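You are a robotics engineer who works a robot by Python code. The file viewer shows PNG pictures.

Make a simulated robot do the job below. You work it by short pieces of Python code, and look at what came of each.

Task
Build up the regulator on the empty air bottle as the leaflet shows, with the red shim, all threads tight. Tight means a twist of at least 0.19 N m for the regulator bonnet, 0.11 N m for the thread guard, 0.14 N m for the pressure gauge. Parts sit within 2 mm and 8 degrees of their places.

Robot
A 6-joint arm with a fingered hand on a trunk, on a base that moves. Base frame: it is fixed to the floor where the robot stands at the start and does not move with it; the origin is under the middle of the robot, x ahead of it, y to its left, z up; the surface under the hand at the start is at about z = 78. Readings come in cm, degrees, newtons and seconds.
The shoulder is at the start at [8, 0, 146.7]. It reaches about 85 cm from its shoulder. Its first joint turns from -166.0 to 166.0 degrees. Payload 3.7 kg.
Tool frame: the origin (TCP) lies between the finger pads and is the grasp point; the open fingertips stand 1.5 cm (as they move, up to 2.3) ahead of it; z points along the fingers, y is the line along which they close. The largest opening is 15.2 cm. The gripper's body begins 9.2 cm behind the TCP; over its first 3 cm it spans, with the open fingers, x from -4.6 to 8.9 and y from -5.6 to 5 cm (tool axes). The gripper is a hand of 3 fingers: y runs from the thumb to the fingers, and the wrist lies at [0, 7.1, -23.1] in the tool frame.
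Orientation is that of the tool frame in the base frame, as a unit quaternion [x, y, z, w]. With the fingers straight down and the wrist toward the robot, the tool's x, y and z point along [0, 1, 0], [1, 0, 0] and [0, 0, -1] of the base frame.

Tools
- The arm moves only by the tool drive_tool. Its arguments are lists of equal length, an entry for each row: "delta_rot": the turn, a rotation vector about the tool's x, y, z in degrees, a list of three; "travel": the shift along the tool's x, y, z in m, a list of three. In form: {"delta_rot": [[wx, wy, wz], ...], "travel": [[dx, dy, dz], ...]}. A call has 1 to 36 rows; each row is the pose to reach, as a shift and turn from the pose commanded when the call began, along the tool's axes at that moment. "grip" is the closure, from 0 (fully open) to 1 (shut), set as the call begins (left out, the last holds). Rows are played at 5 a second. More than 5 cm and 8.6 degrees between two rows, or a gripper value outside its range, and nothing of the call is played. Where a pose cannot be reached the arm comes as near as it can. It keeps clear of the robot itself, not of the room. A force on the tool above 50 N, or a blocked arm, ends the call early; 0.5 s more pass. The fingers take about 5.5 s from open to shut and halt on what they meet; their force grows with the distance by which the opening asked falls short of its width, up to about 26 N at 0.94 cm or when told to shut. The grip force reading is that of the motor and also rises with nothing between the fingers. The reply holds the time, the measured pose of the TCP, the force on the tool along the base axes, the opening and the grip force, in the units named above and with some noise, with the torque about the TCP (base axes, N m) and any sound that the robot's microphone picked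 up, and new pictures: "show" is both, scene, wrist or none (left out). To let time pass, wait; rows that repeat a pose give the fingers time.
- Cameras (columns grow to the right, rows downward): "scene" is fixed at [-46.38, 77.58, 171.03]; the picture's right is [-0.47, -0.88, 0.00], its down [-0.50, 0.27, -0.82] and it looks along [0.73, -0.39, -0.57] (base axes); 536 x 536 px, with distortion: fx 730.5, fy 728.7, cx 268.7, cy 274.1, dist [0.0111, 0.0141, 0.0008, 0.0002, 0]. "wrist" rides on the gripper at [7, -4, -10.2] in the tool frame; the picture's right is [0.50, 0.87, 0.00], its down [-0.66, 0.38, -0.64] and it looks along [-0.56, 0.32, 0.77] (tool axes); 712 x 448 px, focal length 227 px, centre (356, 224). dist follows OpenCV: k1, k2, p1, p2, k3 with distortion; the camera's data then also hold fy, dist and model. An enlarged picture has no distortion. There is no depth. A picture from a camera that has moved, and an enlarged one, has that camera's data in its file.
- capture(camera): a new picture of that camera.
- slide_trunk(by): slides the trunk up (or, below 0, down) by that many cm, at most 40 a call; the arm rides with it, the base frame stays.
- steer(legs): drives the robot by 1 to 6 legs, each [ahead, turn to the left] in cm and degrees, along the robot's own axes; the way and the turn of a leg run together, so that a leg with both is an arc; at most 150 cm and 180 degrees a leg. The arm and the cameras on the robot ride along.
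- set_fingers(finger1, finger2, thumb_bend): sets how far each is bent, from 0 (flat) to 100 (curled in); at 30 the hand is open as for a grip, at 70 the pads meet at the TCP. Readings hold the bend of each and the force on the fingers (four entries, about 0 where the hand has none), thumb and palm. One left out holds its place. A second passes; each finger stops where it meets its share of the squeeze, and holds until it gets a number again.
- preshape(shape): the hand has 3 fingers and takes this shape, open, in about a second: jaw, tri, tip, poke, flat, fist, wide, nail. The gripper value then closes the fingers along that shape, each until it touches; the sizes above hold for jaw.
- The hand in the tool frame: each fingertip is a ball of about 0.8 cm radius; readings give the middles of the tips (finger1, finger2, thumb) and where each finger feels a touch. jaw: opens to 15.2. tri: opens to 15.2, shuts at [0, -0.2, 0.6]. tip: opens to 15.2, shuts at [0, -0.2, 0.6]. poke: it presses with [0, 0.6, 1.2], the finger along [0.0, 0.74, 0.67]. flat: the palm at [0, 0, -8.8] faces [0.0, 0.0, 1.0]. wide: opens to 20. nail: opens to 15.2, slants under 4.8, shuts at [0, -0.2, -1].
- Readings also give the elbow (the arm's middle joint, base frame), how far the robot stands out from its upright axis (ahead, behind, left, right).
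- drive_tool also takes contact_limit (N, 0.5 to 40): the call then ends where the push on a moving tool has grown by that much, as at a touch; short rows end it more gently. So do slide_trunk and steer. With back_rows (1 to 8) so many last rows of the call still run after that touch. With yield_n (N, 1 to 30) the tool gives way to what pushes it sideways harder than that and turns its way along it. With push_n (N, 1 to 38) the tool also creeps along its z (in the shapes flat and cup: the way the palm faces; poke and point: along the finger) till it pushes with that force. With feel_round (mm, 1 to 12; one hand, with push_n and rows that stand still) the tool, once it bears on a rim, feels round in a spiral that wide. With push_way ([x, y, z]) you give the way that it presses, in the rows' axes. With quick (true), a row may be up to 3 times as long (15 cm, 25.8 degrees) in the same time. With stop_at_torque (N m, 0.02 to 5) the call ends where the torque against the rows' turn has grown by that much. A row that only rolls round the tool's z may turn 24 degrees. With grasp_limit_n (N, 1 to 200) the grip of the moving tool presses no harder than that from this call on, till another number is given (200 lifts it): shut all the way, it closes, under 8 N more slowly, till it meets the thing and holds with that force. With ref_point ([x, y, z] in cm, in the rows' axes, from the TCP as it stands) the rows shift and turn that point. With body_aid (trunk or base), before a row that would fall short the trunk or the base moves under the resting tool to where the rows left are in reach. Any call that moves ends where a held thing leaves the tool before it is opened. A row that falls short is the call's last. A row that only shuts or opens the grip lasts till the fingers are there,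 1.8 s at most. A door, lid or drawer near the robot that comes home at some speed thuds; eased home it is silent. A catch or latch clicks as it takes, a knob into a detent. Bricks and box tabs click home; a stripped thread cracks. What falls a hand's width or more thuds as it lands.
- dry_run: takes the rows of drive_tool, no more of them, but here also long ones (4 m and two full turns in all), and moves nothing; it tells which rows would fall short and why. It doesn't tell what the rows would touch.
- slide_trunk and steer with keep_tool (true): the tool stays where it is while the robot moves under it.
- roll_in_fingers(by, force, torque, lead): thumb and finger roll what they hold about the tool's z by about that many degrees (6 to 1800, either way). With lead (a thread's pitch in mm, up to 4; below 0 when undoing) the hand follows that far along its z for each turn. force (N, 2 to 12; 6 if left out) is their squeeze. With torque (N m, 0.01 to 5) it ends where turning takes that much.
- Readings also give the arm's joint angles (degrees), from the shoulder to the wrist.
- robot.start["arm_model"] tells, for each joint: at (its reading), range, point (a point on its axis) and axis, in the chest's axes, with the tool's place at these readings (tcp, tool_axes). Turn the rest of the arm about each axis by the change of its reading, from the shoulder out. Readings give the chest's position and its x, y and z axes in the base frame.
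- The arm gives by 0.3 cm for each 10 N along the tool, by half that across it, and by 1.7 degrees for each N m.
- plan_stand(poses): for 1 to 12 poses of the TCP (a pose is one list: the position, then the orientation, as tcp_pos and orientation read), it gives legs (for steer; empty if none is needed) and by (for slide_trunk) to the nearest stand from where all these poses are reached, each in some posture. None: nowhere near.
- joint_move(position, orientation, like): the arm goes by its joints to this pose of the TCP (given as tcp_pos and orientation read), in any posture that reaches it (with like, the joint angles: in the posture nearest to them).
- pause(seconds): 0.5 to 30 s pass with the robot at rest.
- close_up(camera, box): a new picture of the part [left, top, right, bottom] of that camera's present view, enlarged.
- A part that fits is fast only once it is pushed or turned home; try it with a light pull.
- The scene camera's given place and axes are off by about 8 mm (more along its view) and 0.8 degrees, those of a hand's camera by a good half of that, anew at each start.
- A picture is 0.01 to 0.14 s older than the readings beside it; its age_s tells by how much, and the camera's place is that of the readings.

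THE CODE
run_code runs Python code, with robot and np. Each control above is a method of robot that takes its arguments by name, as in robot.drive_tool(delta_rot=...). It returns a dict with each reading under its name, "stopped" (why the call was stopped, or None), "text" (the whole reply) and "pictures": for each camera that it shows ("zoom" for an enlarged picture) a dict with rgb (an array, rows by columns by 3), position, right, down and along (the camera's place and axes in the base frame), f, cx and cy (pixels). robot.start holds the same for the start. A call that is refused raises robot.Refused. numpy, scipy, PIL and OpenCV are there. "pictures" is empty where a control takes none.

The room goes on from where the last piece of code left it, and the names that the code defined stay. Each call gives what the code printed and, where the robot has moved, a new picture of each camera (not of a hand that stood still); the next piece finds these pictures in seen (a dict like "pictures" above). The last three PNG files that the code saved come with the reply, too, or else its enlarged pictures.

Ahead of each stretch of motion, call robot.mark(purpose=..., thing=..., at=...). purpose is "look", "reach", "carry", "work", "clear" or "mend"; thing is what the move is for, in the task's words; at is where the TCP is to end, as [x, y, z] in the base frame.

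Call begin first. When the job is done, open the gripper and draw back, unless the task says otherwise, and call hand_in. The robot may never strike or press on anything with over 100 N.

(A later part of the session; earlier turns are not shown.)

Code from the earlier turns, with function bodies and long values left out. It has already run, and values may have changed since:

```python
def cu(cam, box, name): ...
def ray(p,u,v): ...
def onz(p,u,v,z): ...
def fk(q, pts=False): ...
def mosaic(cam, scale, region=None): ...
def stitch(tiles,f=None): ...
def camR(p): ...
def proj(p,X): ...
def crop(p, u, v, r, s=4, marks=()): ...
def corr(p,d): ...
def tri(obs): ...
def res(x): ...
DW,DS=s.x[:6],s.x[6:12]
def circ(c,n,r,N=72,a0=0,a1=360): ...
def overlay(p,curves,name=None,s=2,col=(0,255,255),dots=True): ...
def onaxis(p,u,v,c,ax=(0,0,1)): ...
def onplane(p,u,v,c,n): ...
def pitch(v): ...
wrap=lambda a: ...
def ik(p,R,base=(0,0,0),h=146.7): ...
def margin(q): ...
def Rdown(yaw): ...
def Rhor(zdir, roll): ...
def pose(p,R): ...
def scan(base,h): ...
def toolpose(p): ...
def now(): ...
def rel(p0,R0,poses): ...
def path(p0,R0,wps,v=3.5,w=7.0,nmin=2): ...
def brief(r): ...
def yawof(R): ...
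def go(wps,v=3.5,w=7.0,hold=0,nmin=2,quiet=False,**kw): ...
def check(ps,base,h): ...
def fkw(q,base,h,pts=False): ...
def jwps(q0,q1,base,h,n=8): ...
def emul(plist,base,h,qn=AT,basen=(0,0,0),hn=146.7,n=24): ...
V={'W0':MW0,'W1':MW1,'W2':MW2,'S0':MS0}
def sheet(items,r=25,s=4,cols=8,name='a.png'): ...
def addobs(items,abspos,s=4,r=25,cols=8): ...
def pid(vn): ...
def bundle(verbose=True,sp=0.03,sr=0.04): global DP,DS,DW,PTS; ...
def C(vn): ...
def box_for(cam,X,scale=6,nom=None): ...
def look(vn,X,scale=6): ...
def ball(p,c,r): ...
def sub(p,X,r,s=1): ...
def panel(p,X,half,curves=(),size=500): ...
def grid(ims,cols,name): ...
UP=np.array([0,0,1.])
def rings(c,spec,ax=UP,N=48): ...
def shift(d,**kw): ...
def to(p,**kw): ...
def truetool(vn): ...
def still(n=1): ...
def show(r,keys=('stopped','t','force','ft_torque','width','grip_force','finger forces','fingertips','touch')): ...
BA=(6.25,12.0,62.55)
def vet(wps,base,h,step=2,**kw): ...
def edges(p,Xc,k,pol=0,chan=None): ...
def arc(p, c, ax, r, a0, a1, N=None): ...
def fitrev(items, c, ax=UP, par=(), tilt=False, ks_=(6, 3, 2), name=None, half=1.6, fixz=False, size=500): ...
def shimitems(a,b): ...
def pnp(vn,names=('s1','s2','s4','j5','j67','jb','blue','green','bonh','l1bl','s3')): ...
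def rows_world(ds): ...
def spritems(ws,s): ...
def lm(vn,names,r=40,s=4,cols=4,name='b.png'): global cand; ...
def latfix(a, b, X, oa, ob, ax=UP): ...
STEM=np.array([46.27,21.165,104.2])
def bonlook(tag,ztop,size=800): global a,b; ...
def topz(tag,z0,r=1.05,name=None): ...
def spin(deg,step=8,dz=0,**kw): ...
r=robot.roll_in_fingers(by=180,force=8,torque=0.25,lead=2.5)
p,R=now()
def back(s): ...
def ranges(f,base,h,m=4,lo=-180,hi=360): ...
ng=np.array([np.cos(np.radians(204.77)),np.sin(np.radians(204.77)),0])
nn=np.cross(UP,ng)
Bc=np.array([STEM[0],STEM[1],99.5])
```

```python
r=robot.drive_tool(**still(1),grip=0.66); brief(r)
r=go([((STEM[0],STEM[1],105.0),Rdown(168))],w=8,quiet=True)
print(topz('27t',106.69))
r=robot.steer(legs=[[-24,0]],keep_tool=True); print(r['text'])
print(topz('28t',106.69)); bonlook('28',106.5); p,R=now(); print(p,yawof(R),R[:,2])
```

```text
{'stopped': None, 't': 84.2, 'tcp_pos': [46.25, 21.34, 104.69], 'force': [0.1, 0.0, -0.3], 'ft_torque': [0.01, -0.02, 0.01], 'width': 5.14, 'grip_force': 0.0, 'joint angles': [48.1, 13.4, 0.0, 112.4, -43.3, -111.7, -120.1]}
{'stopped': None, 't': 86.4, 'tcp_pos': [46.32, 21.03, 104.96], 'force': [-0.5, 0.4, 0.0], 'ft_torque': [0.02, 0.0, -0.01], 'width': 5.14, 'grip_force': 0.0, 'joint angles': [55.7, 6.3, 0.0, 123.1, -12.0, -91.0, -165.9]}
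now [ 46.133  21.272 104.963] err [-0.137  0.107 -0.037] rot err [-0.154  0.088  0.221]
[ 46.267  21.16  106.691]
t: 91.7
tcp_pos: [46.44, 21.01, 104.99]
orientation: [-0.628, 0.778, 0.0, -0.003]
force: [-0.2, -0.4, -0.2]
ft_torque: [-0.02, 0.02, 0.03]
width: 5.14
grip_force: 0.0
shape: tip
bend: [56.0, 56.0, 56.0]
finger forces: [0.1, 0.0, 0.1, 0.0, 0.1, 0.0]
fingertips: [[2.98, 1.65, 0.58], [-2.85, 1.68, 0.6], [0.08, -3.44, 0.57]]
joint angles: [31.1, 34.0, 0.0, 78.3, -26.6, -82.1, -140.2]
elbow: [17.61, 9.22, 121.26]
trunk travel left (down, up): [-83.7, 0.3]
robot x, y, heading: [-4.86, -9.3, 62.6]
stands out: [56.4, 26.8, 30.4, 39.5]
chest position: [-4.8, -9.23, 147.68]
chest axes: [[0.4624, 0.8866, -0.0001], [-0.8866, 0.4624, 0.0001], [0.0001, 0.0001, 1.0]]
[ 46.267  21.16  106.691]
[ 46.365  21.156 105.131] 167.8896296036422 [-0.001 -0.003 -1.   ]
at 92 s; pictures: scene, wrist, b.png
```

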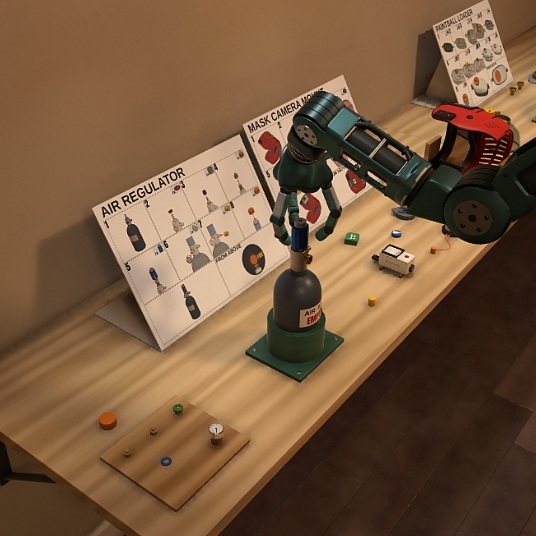

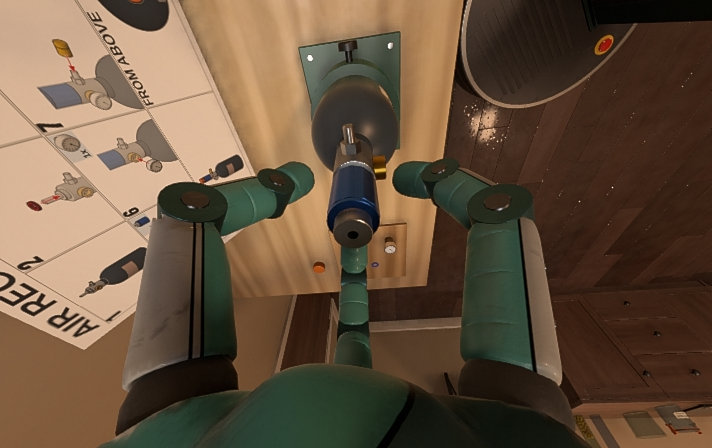

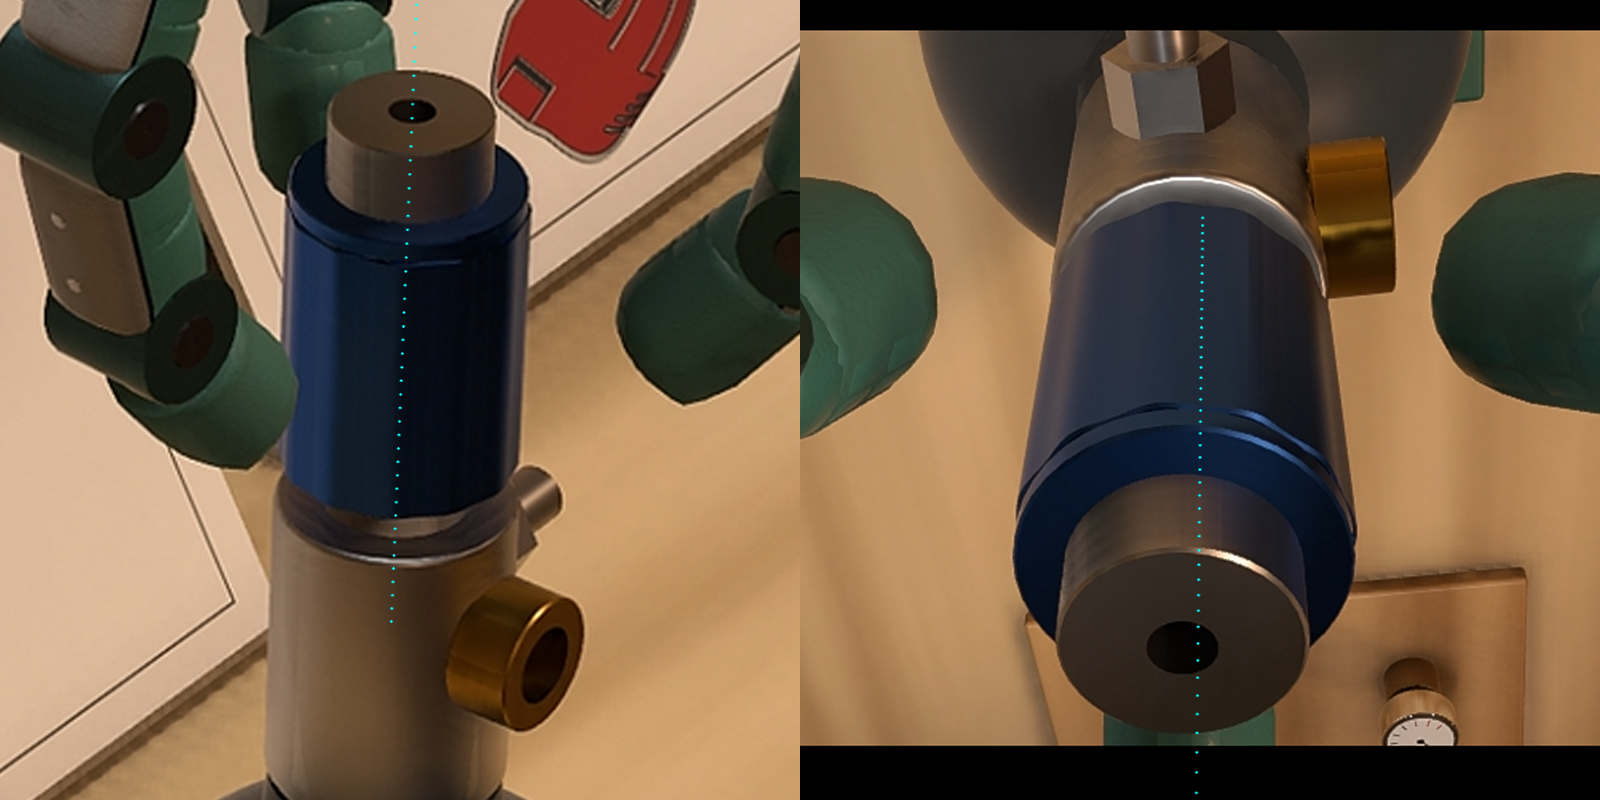

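```python
import io,contextlib
BB=(-4.8,-9.23,62.45); H=147.68
def quiet(f,*a_,**k):
    with contextlib.redirect_stdout(io.StringIO()): return f(*a_,**k)
def intool(vn,guess,r0,arcs=((0,354),),name=None,ks_=(14,8,4,2)):
    # circle of known radius, square to the tool's z -> its centre in the tool frame
    p=corr(V[vn],DW); pt,Rt=toolpose(V[vn])
    cc,_,pr=quiet(fitrev,[(p,lambda q:(0,q[0]),a0,a1) for a0,a1 in arcs],pt+Rt@np.array(guess),ax=-Rt[:,2],par=(r0,),fixz=True,ks_=ks_,name=name)
    X=p['position']+(cc-p['position'])*r0/pr[0]
    return Rt.T@(X-pt),pr[0]
for vn in ('W21','W24','W26','W28'):
    print(vn,intool(vn,[0,0,-1.62],0.29),intool(vn,[0,0,-1.62],1.05,arcs=((70,290),),name='a.png'))
print(ranges(lambda y:((46.27,21.17,104.9),Rdown(y)),BB,H,lo=0,hi=210),ranges(lambda y:((46.27,21.17,104.3),Rdown(y)),BB,H,lo=0,hi=210))
check([((46.27,21.17,104.6),Rdown(y)) for y in (194,168,120,104,98)],BB,H)
```

```text
W21 (array([ 0.066, -0.146, -1.785]), np.float64(0.29559886453918094)) (array([-0.375,  0.084, -1.245]), np.float64(1.0065760072206593))
W24 (array([ 0.08 , -0.153, -1.804]), np.float64(0.2962699693372773)) (array([-0.111, -0.053, -1.531]), np.float64(1.0393429445732476))
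W26 (array([ 0.029, -0.155, -1.779]), np.float64(0.29540898983678615)) (array([-0.086, -0.088, -1.59 ]), np.float64(1.0463579084392338))
W28 (array([-0.016, -0.029, -1.763]), np.float64(0.29485642199616047)) (array([-0.204,  0.07 , -1.494]), np.float64(1.0350429562007617))
[[82, 84], [88, 194]] [[84, 194]]
[ 46.3  21.2 104.6] (array([  34.,   31.,    0.,   83.,   -9.,  -75., -167.]), np.float64(5.3))
[ 46.3  21.2 104.6] (array([  31.,   34.,    0.,   78.,  -27.,  -81., -140.]), np.float64(32.3))
[ 46.3  21.2 104.6] (array([  29.,   45.,    0.,   57.,  -41., -101.,  -95.]), np.float64(13.7))
[ 46.3  21.2 104.6] (array([  29.,   50.,    0.,   46.,  -39., -107.,  -79.]), np.float64(7.8))
[ 46.3  21.2 104.6] (array([  29.,   52.,    0.,   42.,  -38., -109.,  -73.]), np.float64(6.2))
at 92 s; pictures: a.png
```

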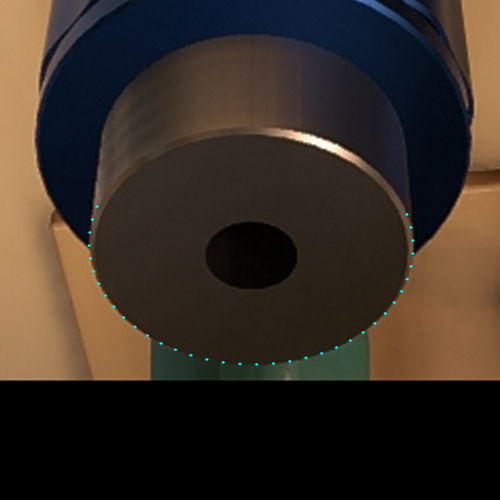

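```python
def ease(n):
    w=np.minimum(1,np.minimum(np.arange(1,n+1),np.arange(n,0,-1))/2.); return np.cumsum(w)/w.sum()
def turn(deg,step=8,d=(0,0,0),hold=0,**kw):
    n=max(2,int(np.ceil(abs(deg)/step))+1); t=list(ease(n))+[1]*hold
    return robot.drive_tool(delta_rot=[[0,0,float(deg*x)] for x in t],travel=[(np.array(d,float)*x/100).tolist() for x in t],**kw)
r=turn(-24,d=(-0.11,0.08,0),grip=0.75); brief(r)
r=robot.drive_tool(**still(1),grip=1,grasp_limit_n=8); brief(r)
r=turn(92,step=8,push_n=3,stop_at_torque=0.15); show(r)
print(topz('29t',106.65)); bonlook('29',106.5); print(intool('W29',[0,0,-1.62],0.295))
```

```text
{'stopped': None, 't': 92.9, 'tcp_pos': [46.25, 21.08, 104.91], 'force': [0.3, -1.4, -0.4], 'ft_torque': [0.03, -0.01, 0.03], 'width': 3.73, 'grip_force': 0.1, 'joint angles': [34.1, 31.3, 0.0, 83.3, -10.9, -76.0, -164.8]}
{'stopped': None, 't': 94.1, 'tcp_pos': [46.25, 21.09, 104.87], 'force': [0.9, 0.0, 0.7], 'ft_torque': [0.03, 0.02, 0.03], 'width': 2.51, 'grip_force': 7.9, 'joint angles': [34.1, 31.3, 0.0, 83.2, -10.9, -76.0, -164.7]}
t: 97.2
tcp_pos: [46.2, 21.13, 104.83]
force: [-0.3, -0.9, 2.2]
ft_torque: [0.02, 0.03, -0.01]
width: 2.51
grip_force: 7.7
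bend: [64.0, 64.0, 63.0]
finger forces: [8.7, 8.4, 0.0, 0.0, 7.7, 0.1]
fingertips: [[1.8, 0.97, 0.56], [-1.74, 1.02, 0.6], [0.02, -1.96, 0.6]]
touch: [[1.3, 0.8, 0.66], [-1.19, 0.8, 0.55], [0.04, -1.38, 0.65]]
joint angles: [29.1, 51.9, 0.0, 42.4, -38.8, -108.4, -74.7]
joints allow a turn about the tool's z of: [20.0, -90.0]
[ 46.287  21.194 106.654]
(array([-0.023, -0.02 , -1.688]), np.float64(0.29732920161019877))
at 97 s; pictures: scene, wrist, b.png
```

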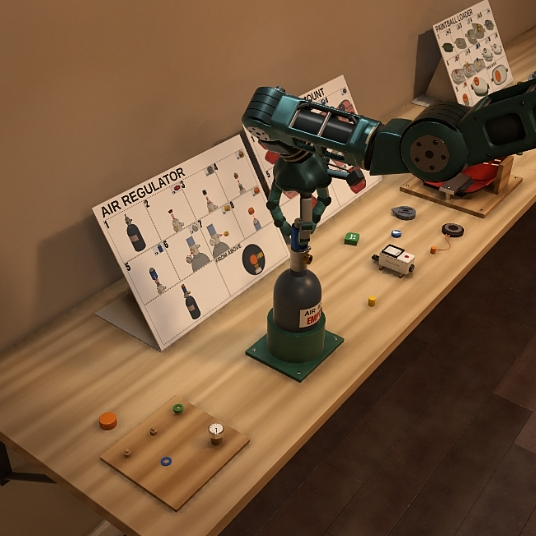

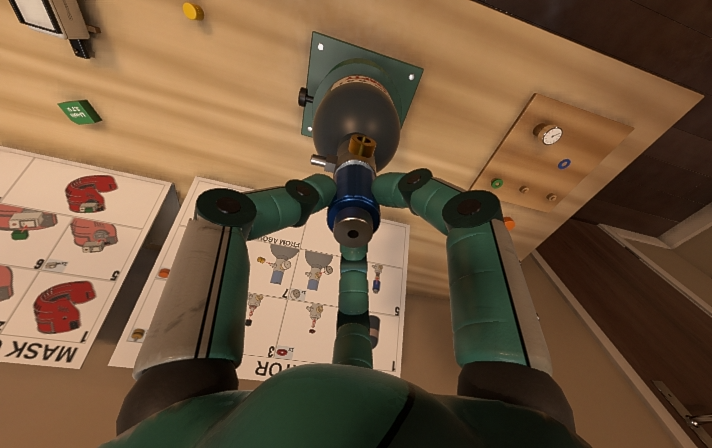

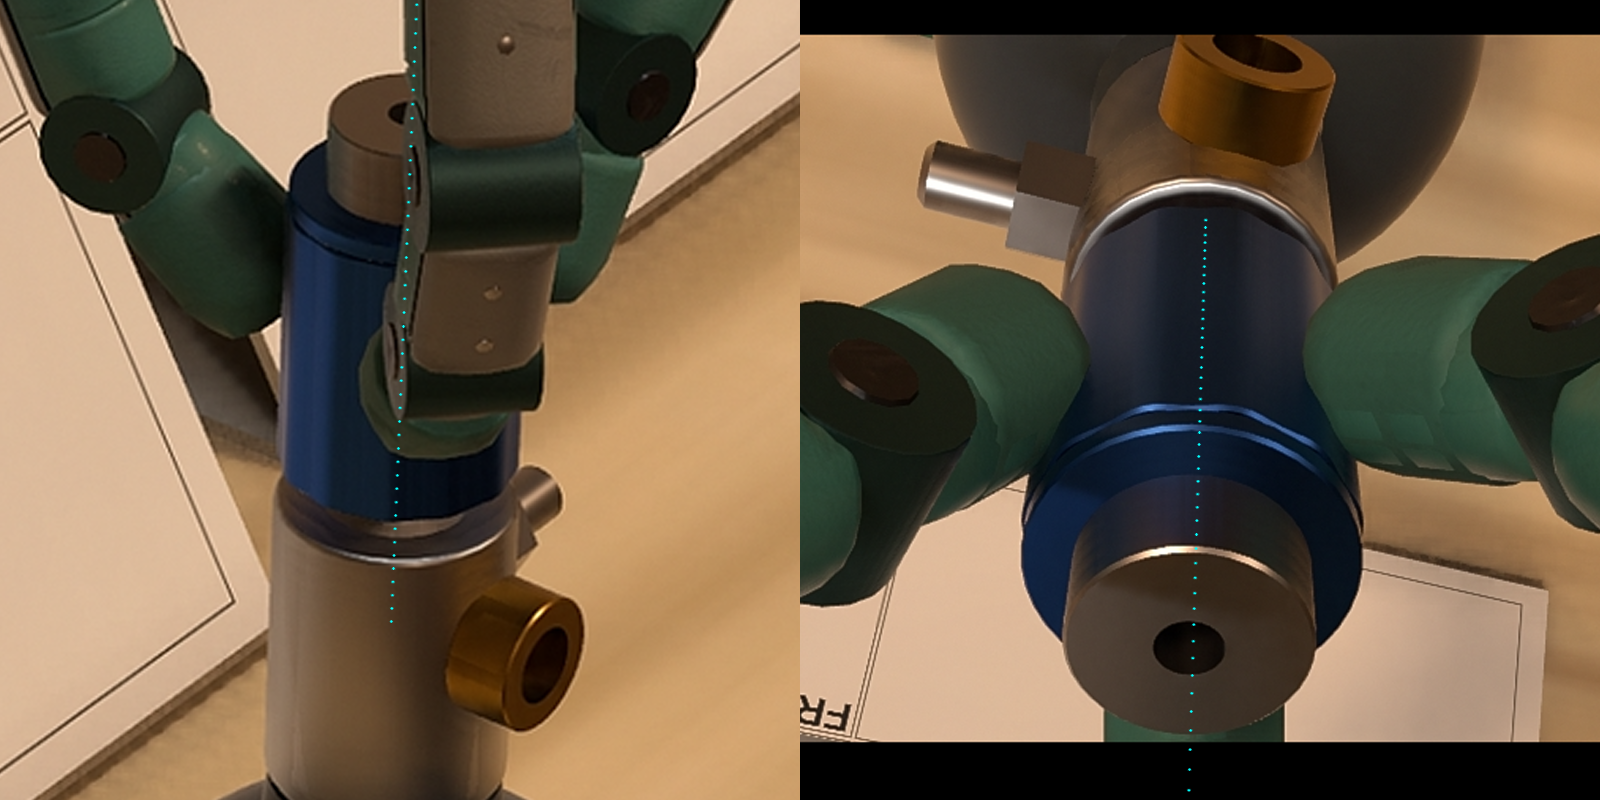

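```python
ZT=106.65; NS=0
def stroke_top(deg=94,og=0.75,gf=8,lim=0.15,pitch=0.19,step=10):
    global ZT,NS
    NS+=1
    r=robot.drive_tool(**still(1),grip=og)
    look('Wk',[STEM[0],STEM[1],ZT-1],4); e,_=intool('Wk',[0,0,-1.65],0.295); e=e-[0,-0.03,-1.65]
    e=np.where(np.abs(e)>0.05,np.clip(e*.6,-.12,.12),0)
    r=turn(-deg,step=16,d=e)
    ZT=topz('k',ZT-.04)[2]
    r=robot.drive_tool(**still(1),grip=1,grasp_limit_n=gf)
    r=turn(deg,step=step,d=(0,0,pitch*deg/360),stop_at_torque=lim)
    print(NS,'z before',round(ZT,3),'fix',e,'F',r['force'],'T',r['ft_torque'],'yaw',round(yawof(now()[1]),1),r['stopped'],[l for l in r['text'].split('\n') if 'sound' in l or 'heard' in l])
    return r
for i in range(6):
    r=stroke_top(deg=92)
    if r['stopped']: break
bonlook('30',106.3)
```

```text
1 z before 106.653 fix [ 0.    -0.03  -0.095] F [-1.4, -0.1, 0.2] T [-0.01, 0.03, 0.02] yaw 100.0 None []
2 z before 106.617 fix [0. 0. 0.] F [0.0, -2.3, 0.9] T [0.0, 0.05, 0.01] yaw 100.2 None []
3 z before 106.579 fix [ 0.    0.   -0.05] F [0.7, -0.5, -0.7] T [0.01, -0.02, 0.04] yaw 100.1 None []
4 z before 106.542 fix [-0.049  0.     0.   ] F [-0.5, -1.6, 0.6] T [-0.02, -0.01, 0.03] yaw 99.8 None []
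5 z before 106.504 fix [0. 0. 0.] F [0.2, -1.3, -0.2] T [-0.03, -0.01, 0.05] yaw 100.0 None []
6 z before 106.464 fix [0.    0.048 0.   ] F [-0.4, -1.8, 0.4] T [0.0, -0.02, 0.01] yaw 100.1 None []
at 139 s; pictures: scene, wrist, b.png
```

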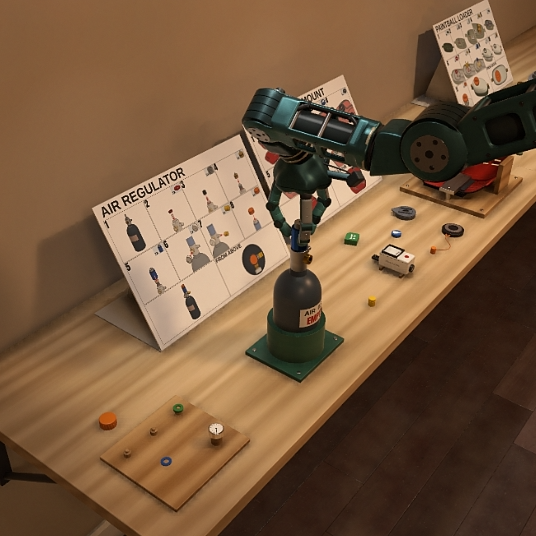

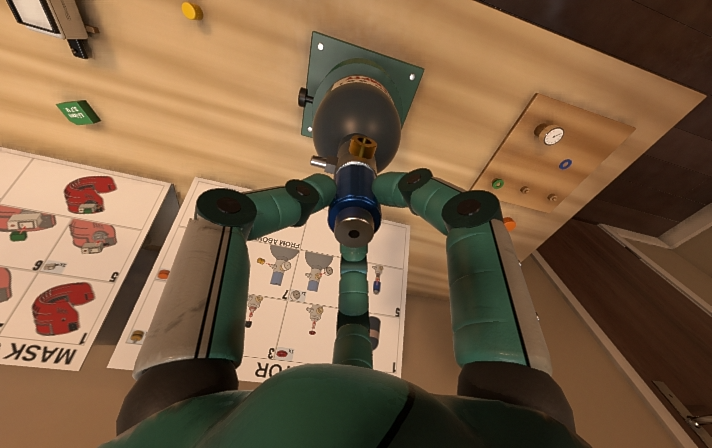

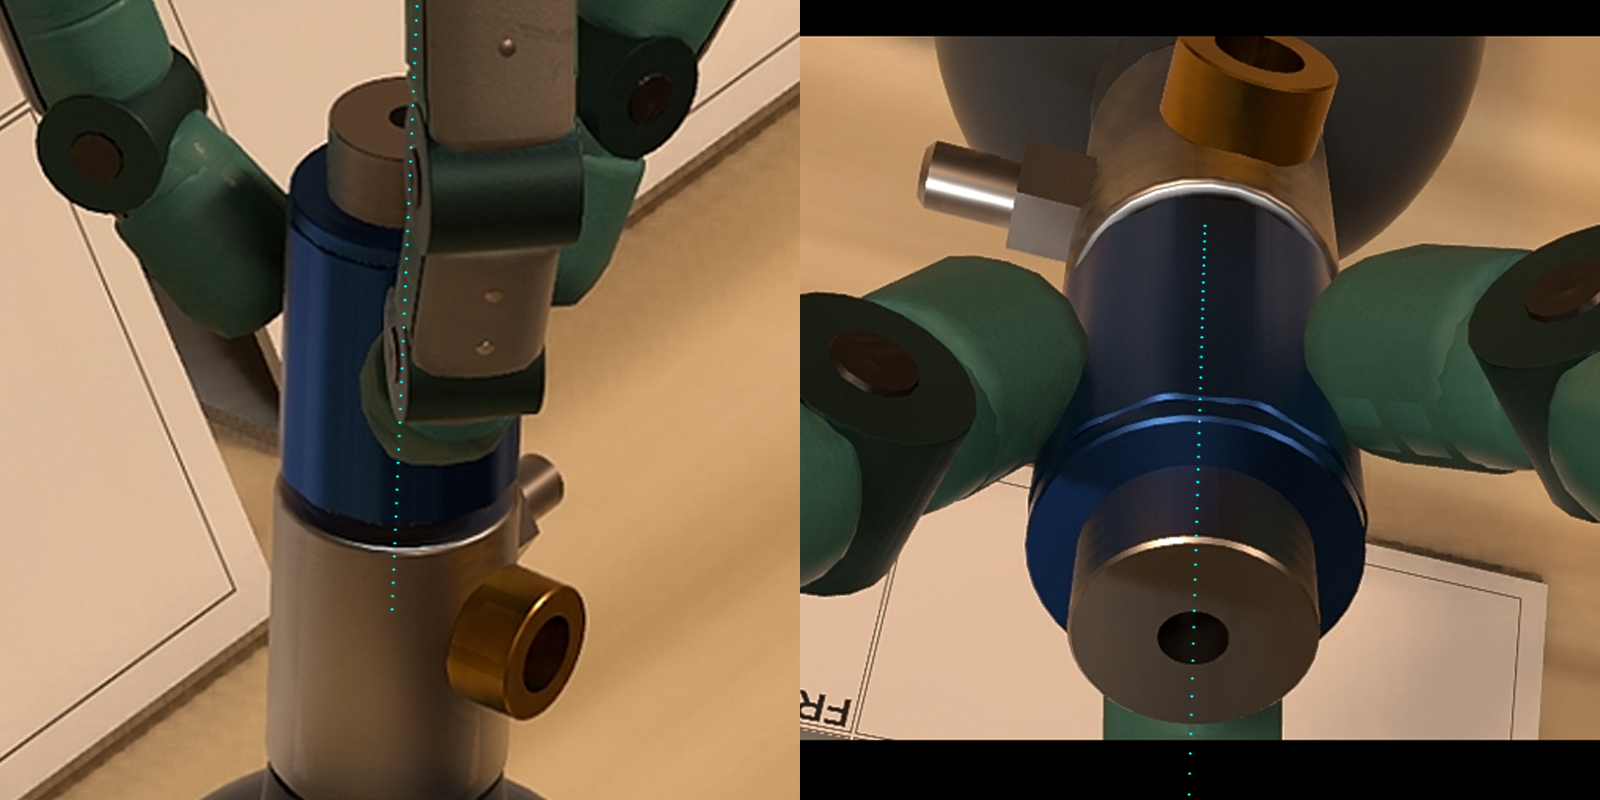

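```python
for i in range(12):
    r=stroke_top(deg=92,pitch=0.15,step=10 if ZT>106.24 else 7,lim=0.13)
    if r['stopped'] or r['ft_torque'][2]>0.13: break
show(r); bonlook('31',106.1)
```

```text
7 z before 106.427 fix [-0.036 -0.037  0.   ] F [-1.6, -0.9, 0.7] T [0.03, 0.0, 0.04] yaw 99.8 None []
8 z before 106.389 fix [0.054 0.    0.031] F [-0.9, -1.1, 0.2] T [0.01, 0.07, 0.06] yaw 100.0 None []
9 z before 106.352 fix [ 0.     0.    -0.059] F [-0.9, -1.5, 0.7] T [-0.01, 0.04, 0.04] yaw 100.0 None []
10 z before 106.314 fix [ 0.     0.    -0.036] F [-0.1, -1.6, -0.5] T [-0.02, 0.01, 0.04] yaw 100.2 None []
11 z before 106.276 fix [0.042 0.    0.041] F [0.0, -0.1, 0.7] T [0.01, 0.01, 0.04] yaw 100.0 None []
12 z before 106.239 fix [ 0.     0.    -0.036] F [-0.7, 0.8, 0.0] T [0.04, -0.02, 0.04] yaw 100.0 None []
13 z before 106.199 fix [-0.036  0.    -0.031] F [-0.6, -0.2, -0.5] T [0.01, 0.02, 0.03] yaw 100.2 None []
14 z before 106.162 fix [0.    0.047 0.082] F [0.7, -2.5, -0.1] T [-0.02, -0.07, 0.06] yaw 100.0 None []
15 z before 106.123 fix [0. 0. 0.] F [1.2, 1.2, 0.3] T [0.05, 0.0, -0.01] yaw 167.0 stopped in row 6: the torque grew by the amount asked; the commanded pose is now the measured one []
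t: 201.5
tcp_pos: [46.3, 21.32, 104.21]
force: [1.2, 1.2, 0.3]
ft_torque: [0.05, 0.0, -0.01]
width: 2.59
grip_force: 8.3
bend: [63.0, 65.0, 63.0]
finger forces: [6.7, 5.9, 0.0, 0.0, 7.0, 0.0]
fingertips: [[1.97, 1.02, 0.61], [-1.69, 0.9, 0.52], [0.08, -2.0, 0.62]]
touch: [[1.4, 0.75, 0.61], [-1.04, 0.59, 0.62], [0.1, -1.52, 0.58]]
joint angles: [30.8, 34.0, 0.0, 76.8, -27.1, -81.1, -138.3]
joints allow a turn about the tool's z of: [80.0, -30.0]
stopped in row 6: the torque grew by the amount asked; the commanded pose is now the measured one
at 202 s; pictures: scene, wrist, b.png
```

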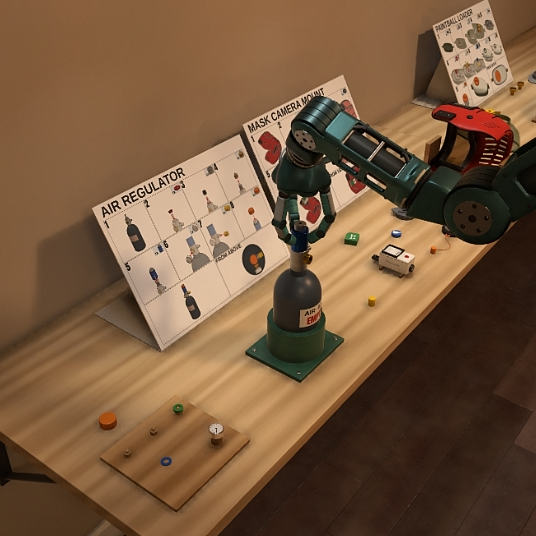

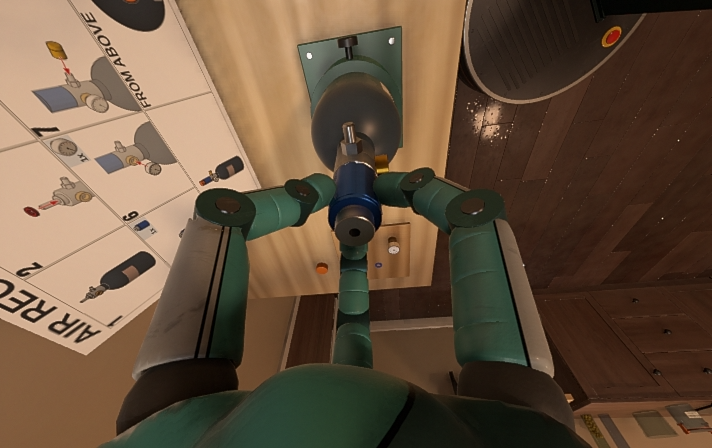

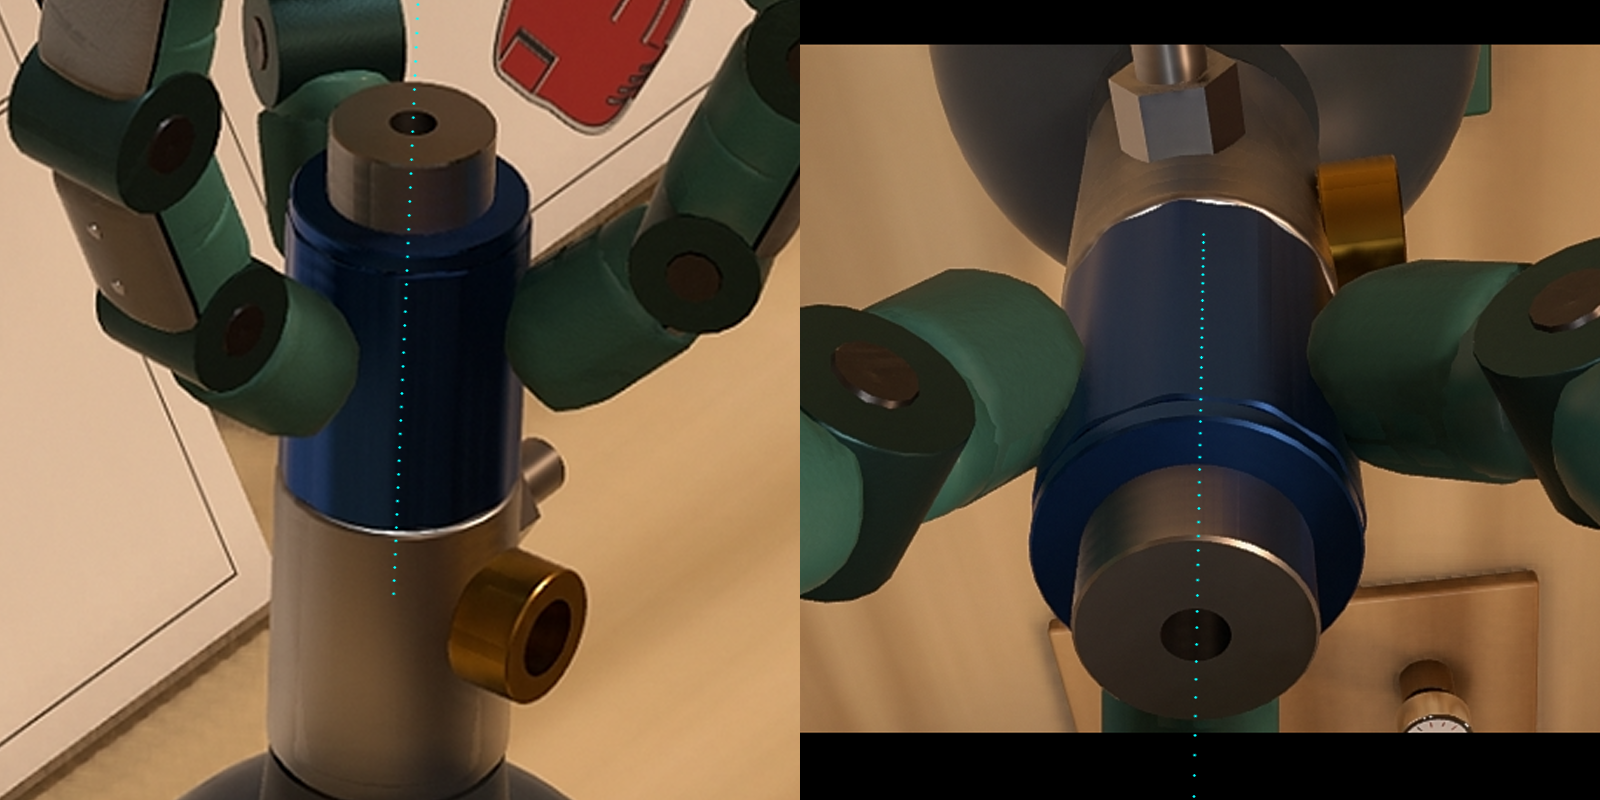

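```python
def tighten(target,ax,gf,inc=5,maxdeg=50,lim=0.2,cb=None):
    r=robot.drive_tool(**still(1),grip=1,grasp_limit_n=gf); print('grip',r['finger forces'],r['ft_torque'],r['force'])
    tot=0; t=-np.dot(r['ft_torque'],ax)
    while tot<maxdeg:
        a_=inc if t<target*.65 else inc*.6
        r=turn(a_,step=2,stop_at_torque=lim); tot+=a_
        t=-np.dot(r['ft_torque'],ax)
        extra=[l for l in r['text'].split('\n') if ':' not in l or 'sound' in l or 'heard' in l]
        print(round(tot,1),'torque',round(t,3),r['ft_torque'],r['force'],r['finger forces'],r['stopped'],extra)
        if cb: cb()
        if t>=target or r['stopped'] or extra: break
    return r
snaps=[]
def snap(): snaps.append(panel(look('Sk',[STEM[0],STEM[1],102.5],6),np.array([STEM[0],STEM[1],102.5]),3,size=400))
snap()
r=tighten(0.28,-UP,14,cb=snap); show(r); grid(snaps,4,'a.png')
```

```text
grip [12.5, 10.3, 0.0, 0.0, 12.4, 0.0] [-0.01, -0.01, 0.0] [-0.4, 0.4, 0.2]
5 torque 0.18 [0.04, 0.0, 0.18] [0.3, 1.2, -0.7] [12.9, 10.8, 0.1, 0.0, 14.2, 0.1] stopped in row 4: the torque grew by the amount asked; the commanded pose is now the measured one []
t: 203.6
tcp_pos: [46.31, 21.32, 104.17]
force: [0.3, 1.2, -0.7]
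ft_torque: [0.04, 0.0, 0.18]
width: 2.67
grip_force: 14.2
bend: [64.0, 65.0, 63.0]
finger forces: [12.9, 10.8, 0.1, 0.0, 14.2, 0.1]
fingertips: [[1.71, 1.11, 0.48], [-1.6, 0.92, 0.61], [0.03, -1.99, 0.59]]
touch: [[1.38, 0.71, 0.53], [-1.07, 0.56, 0.59], [0.19, -1.5, 0.44]]
joint angles: [30.5, 34.4, 0.0, 75.9, -28.9, -82.3, -134.9]
joints allow a turn about the tool's z of: [80.0, -30.0]
stopped in row 4: the torque grew by the amount asked; the commanded pose is now the measured one
at 204 s; pictures: scene, wrist, a.png
```

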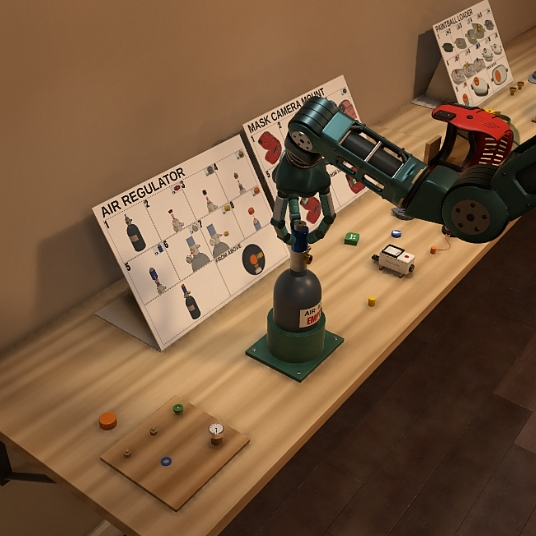

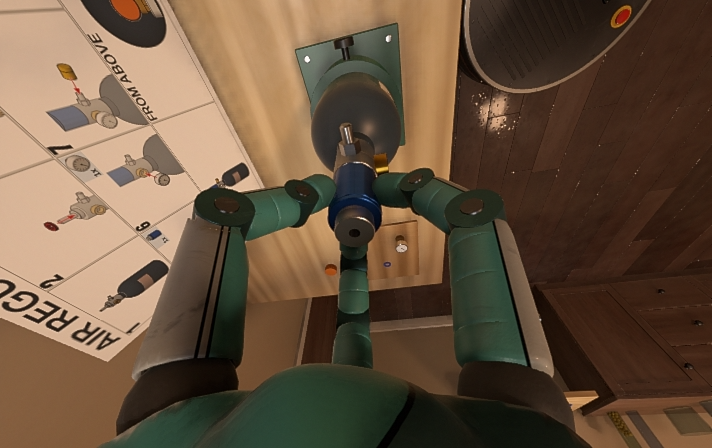

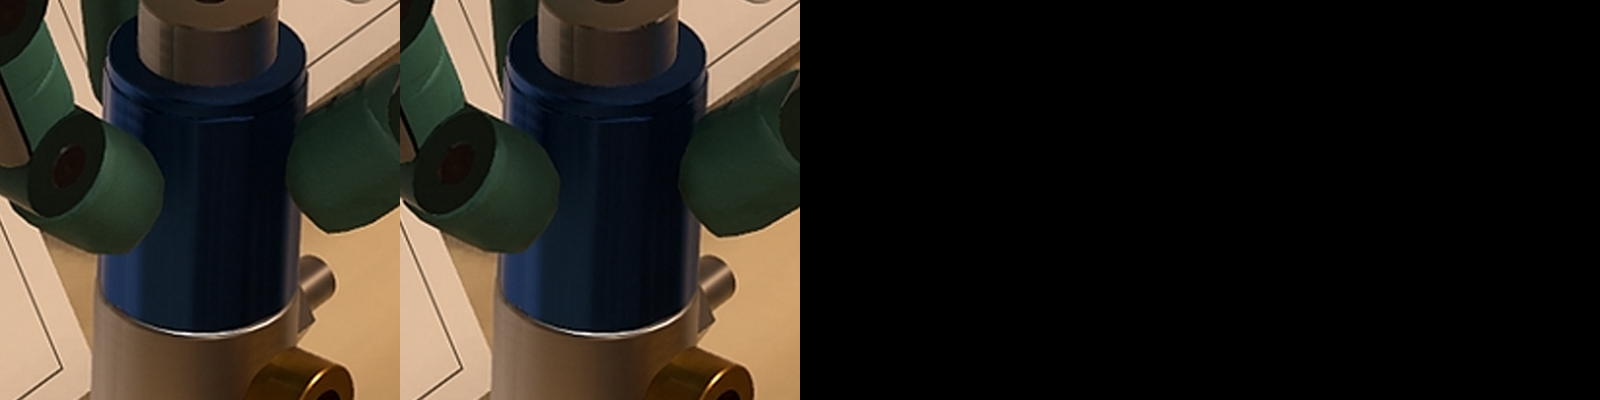

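```python
def more(target,ax,inc=2,n=8,lim=0.25,cb=None):
    for i in range(n):
        r=turn(inc,step=2,stop_at_torque=lim)
        t=-np.dot(r['ft_torque'],ax)
        extra=[l for l in r['text'].split('\n') if ':' not in l or 'sound' in l or 'heard' in l]
        print(i,'torque',round(t,3),r['ft_torque'],r['force'],r['finger forces'],r['stopped'],extra)
        if cb: cb()
        if t>=target or r['stopped'] or extra: break
    return r
r=more(0.27,-UP,cb=snap); show(r); grid(snaps,4,'a.png')
```

```text
0 torque 0.23 [0.02, 0.02, 0.23] [0.0, 2.0, 0.3] [12.6, 10.8, 0.1, 0.0, 14.8, 0.0] None []
1 torque 0.26 [-0.01, -0.02, 0.26] [1.2, 0.1, 0.4] [13.4, 10.8, 0.0, 0.1, 14.7, 0.0] None []
2 torque 0.28 [0.04, -0.04, 0.28] [-0.2, 0.6, 0.1] [13.5, 11.0, 0.0, 0.1, 15.1, 0.0] None []
t: 206.3
tcp_pos: [46.33, 21.33, 104.16]
force: [-0.2, 0.6, 0.1]
ft_torque: [0.04, -0.04, 0.28]
width: 2.65
grip_force: 14.2
bend: [64.0, 65.0, 63.0]
finger forces: [13.5, 11.0, 0.0, 0.1, 15.1, 0.0]
fingertips: [[1.71, 1.11, 0.48], [-1.65, 0.94, 0.51], [0.03, -1.99, 0.59]]
touch: [[1.37, 0.82, 0.48], [-1.0, 0.56, 0.58], [0.16, -1.51, 0.55]]
joint angles: [30.0, 35.6, 0.0, 73.8, -31.7, -84.5, -129.2]
joints allow a turn about the tool's z of: [70.0, -40.0]
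at 206 s; pictures: scene, wrist, a.png
```

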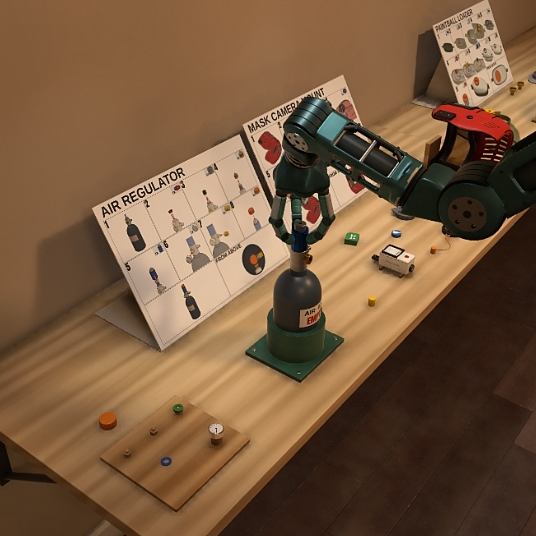

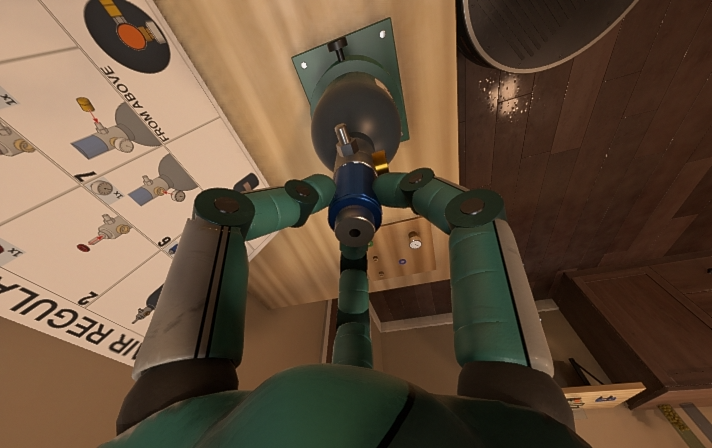

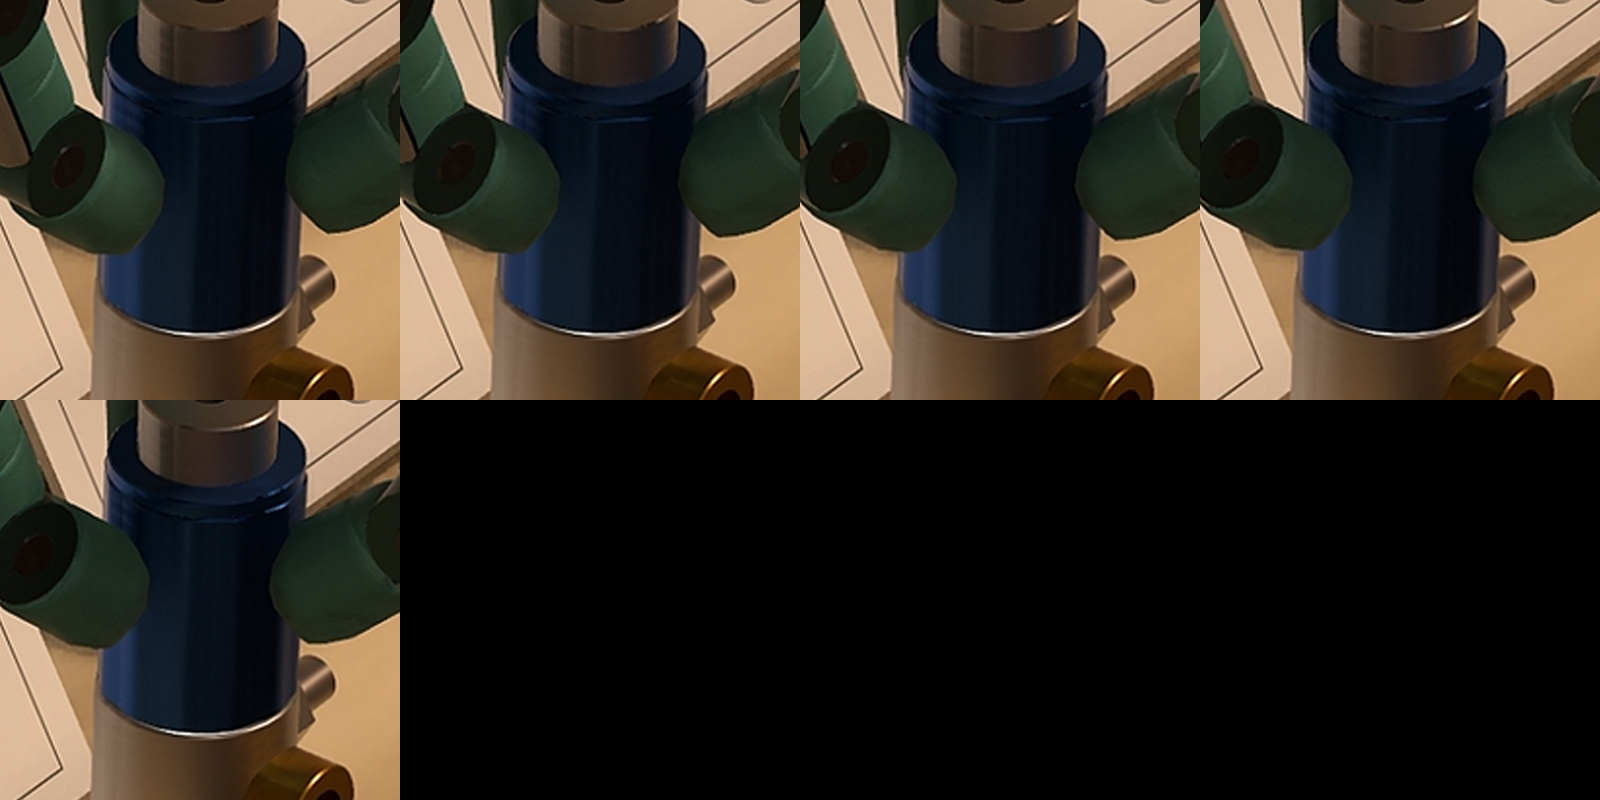

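```python
s_=look('S32',Bc-UP*3,6)
G0=Bc+ng*2.35
gc,_,pr=fitrev([(s_,lambda q:(0,q[0]),0,354)],G0,ax=ng,par=(.52,),ks_=(4,3,2))
G=onplane(s_,*proj(s_,gc)[0],Bc,nn); print('port',G,(G-Bc)@ng)
s6=C('S6_stem6')
nc,_,pr=fitrev([(s_,lambda q:(-.1,q[0]),100,260),(s_,lambda q:(-.15,-.9,q[0]),'side',1)],Bc+nn*3.4,ax=nn,par=(.4,),ks_=(4,3,2))
N_=onplane(s_,*proj(s_,nc)[0],Bc,ng); print('nip',N_,(N_-Bc)@nn)
dc=np.array([STEM[0],STEM[1],92.0])
cur=[circ(G,ng,.52),circ(G,ng,.9),circ(N_-nn*.1,nn,.4),ball(s_,dc,4.35)]
ims=[panel(s_,Bc-UP*3,7,cur,size=800),panel(C('W6'),Bc,5.5,cur[:3]+[ball(C('W6'),dc,4.35)],size=800)]
grid(ims,2,'a.png')
```

```text
centre [44.132 20.182 99.491] axis [-0.908 -0.419 -0.   ] par [0.511] med res 0.0
port [44.135 20.18  99.489] 2.3509605961632136
centre [47.693 18.141 99.368] axis [ 0.419 -0.908 -0.   ] par [0.324] med res 0.35
nip [47.654 18.166 99.397] 3.303341547080505
at 206 s; pictures: a.png
```

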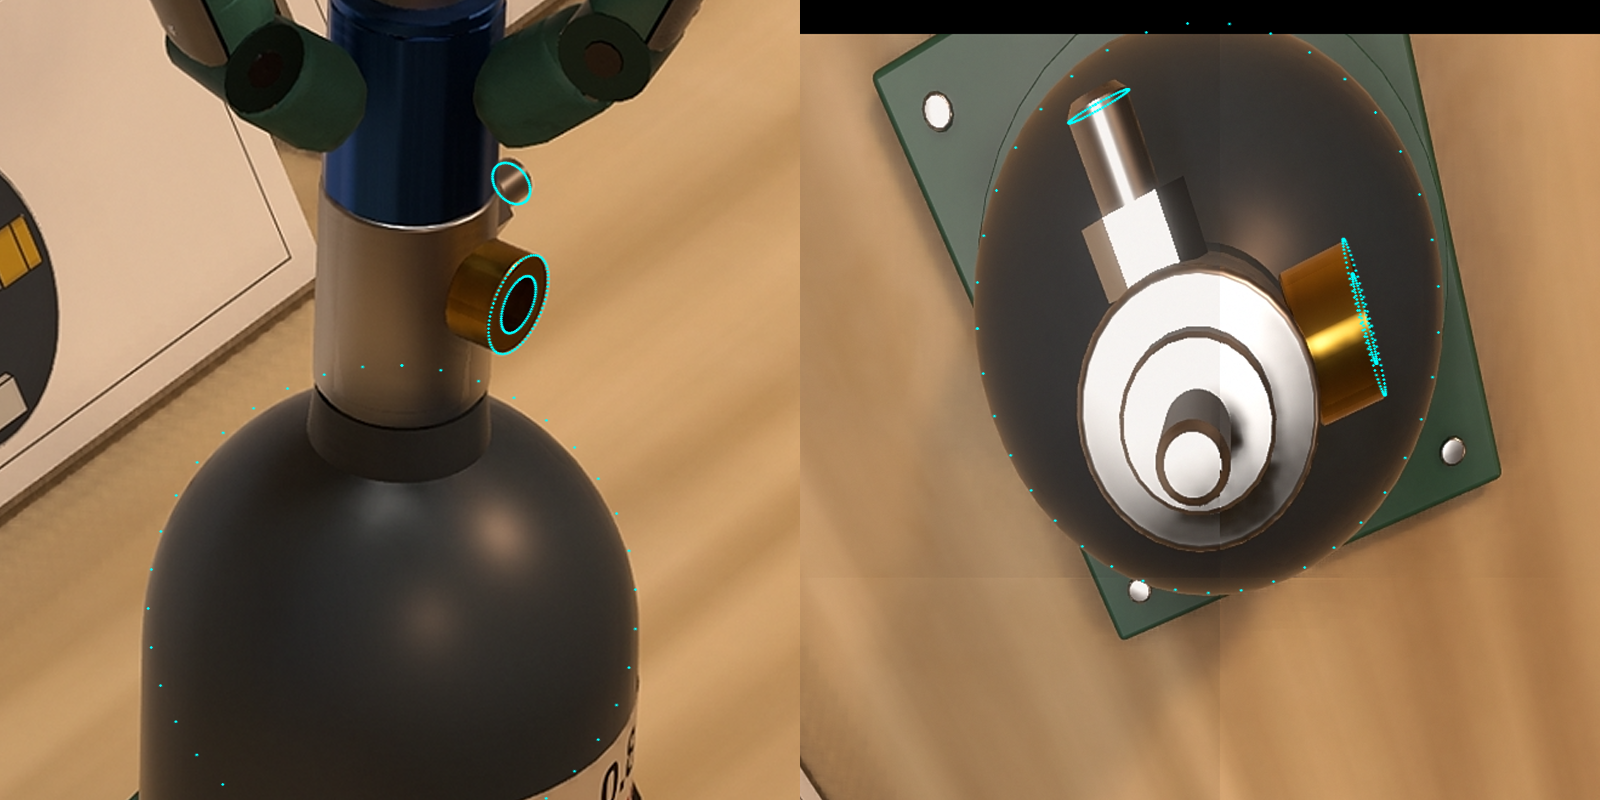

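```python
G=np.array([44.135,20.18,99.49]); Bc=np.array([STEM[0],STEM[1],99.49]); GA=PTS['gauge'].copy(); print(GA)
for h in (132,129):
    print('h',h); check([((GA[0],GA[1],81.85),Rdown(y)) for y in (170,185,200)],BB,h)
    check([(G+ng*2,Rhor(-ng,a_)) for a_ in (-160,-150,-120,-90,-45,0,45,90,120,150)],BB,h)
    check([(G+ng*7,Rhor(-ng,a_)) for a_ in (-150,)],BB,h)
p0,R0=now()
wps=[((p0[0],p0[1],108.8),Rdown(158)),((42.5,28,108.3),Rdown(167)),((GA[0],GA[1],102.3),Rdown(192))]
vet(wps,BB,H)
```

```text
[30.897 44.931 81.812]
h 132
[30.9 44.9 81.8] none
[30.9 44.9 81.8] (array([   1.,   46.,    0.,   39.,  -36.,  -65., -113.]), np.float64(36.6))
[30.9 44.9 81.8] (array([   2.,   41.,    0.,   48.,  -29.,  -60., -132.]), np.float64(40.4))
[42.3 19.3 99.5] (array([  29.,   -6.,    0.,   93., -153.,  -46.,  -10.]), np.float64(11.2))
[42.3 19.3 99.5] (array([  27.,   -6.,    0.,   94., -142.,  -48.,  -11.]), np.float64(22.5))
[42.3 19.3 99.5] (array([  21.,   -6.,    0.,  100., -111.,  -53.,  -14.]), np.float64(47.5))
[42.3 19.3 99.5] (array([ 19.,  -5.,   0., 107., -83., -59., -13.]), np.float64(40.3))
[42.3 19.3 99.5] (array([ 24.,  -5.,   0., 117., -43., -66.,  -7.]), np.float64(29.7))
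[42.3 19.3 99.5] (array([ 35.,  -5.,   0., 122.,  -2., -67.,   3.]), np.float64(24.8))
[42.3 19.3 99.5] (array([ 46.,  -6.,   0., 118.,  39., -62.,  12.]), np.float64(28.8))
[42.3 19.3 99.5] (array([ 50.,  -6.,   0., 108.,  81., -54.,  14.]), np.float64(39.1))
[42.3 19.3 99.5] (array([ 48.,  -7.,   0., 101., 112., -48.,  12.]), np.float64(46.4))
[42.3 19.3 99.5] (array([ 43.,  -7.,   0.,  95., 146., -44.,   5.]), np.float64(17.7))
[37.8 17.2 99.5] (array([  24.,  -14.,    0.,  102., -140.,  -50.,  -13.]), np.float64(23.9))
h 129
[30.9 44.9 81.8] (array([  -0.,   50.,    0.,   37.,  -39.,  -76., -101.]), np.float64(34.6))
[30.9 44.9 81.8] (array([   1.,   45.,    0.,   48.,  -34.,  -72., -118.]), np.float64(43.3))
[30.9 44.9 81.8] (array([   2.,   41.,    0.,   56.,  -27.,  -66., -135.]), np.float64(36.7))
[42.3 19.3 99.5] (array([  29.,   -7.,    0.,  101., -149.,  -40.,  -14.]), np.float64(14.5))
[42.3 19.3 99.5] (array([  27.,   -7.,    0.,  101., -137.,  -43.,  -17.]), np.float64(26.7))
[42.3 19.3 99.5] (array([  21.,   -6.,    0.,  106., -106.,  -51.,  -22.]), np.float64(40.9))
[42.3 19.3 99.5] (array([ 19.,  -5.,   0., 113., -79., -60., -21.]), np.float64(34.3))
[42.3 19.3 99.5] (array([ 24.,  -3.,   0., 122., -42., -71., -12.]), np.float64(24.5))
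[42.3 19.3 99.5] (array([ 35.,  -3.,   0., 127.,  -2., -74.,   3.]), np.float64(19.9))
[42.3 19.3 99.5] (array([ 46.,  -4.,   0., 123.,  37., -68.,  16.]), np.float64(23.6))
[42.3 19.3 99.5] (array([ 50.,  -6.,   0., 114.,  77., -55.,  22.]), np.float64(33.1))
[42.3 19.3 99.5] (array([ 48.,  -7.,   0., 107., 106., -46.,  20.]), np.float64(39.9))
[42.3 19.3 99.5] (array([ 43.,  -7.,   0., 102., 142., -39.,  11.]), np.float64(22.1))
[37.8 17.2 99.5] (array([  24.,  -15.,    0.,  109., -136.,  -45.,  -19.]), np.float64(27.8))
[ 46.4  21.5 105.9] (array([  30.,   36.,    0.,   76.,  -32.,  -87., -131.]), np.float64(28.0))
[ 45.8  22.4 108.7] (array([  29.,   38.,    0.,   80.,  -31.,  -91., -135.]), np.float64(24.3))
[ 41.8  29.1 108.2] (array([  20.,   38.,    0.,   79.,  -31.,  -90., -134.]), np.float64(25.1))
[ 38.3  34.5 106.9] (array([  13.,   38.,    0.,   75.,  -31.,  -87., -133.]), np.float64(28.4))
[ 34.6  39.8 104.9] (array([   7.,   39.,    0.,   68.,  -30.,  -81., -131.]), np.float64(34.0))
[ 31.5  44.1 102.8] (array([   2.,   42.,    0.,   58.,  -31.,  -74., -129.]), np.float64(40.8))
[ 30.9  44.9 102.3] (array([   1.,   43.,    0.,   56.,  -31.,  -73., -128.]), np.float64(42.5))
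12 every row is in reach
fingertips at the last pose, as now bent (base frame): [[30.3, 42.9, 101.7], [29.8, 46.3, 101.7], [33.0, 45.3, 101.7]]
at 206 s; pictures: scene, wrist
```

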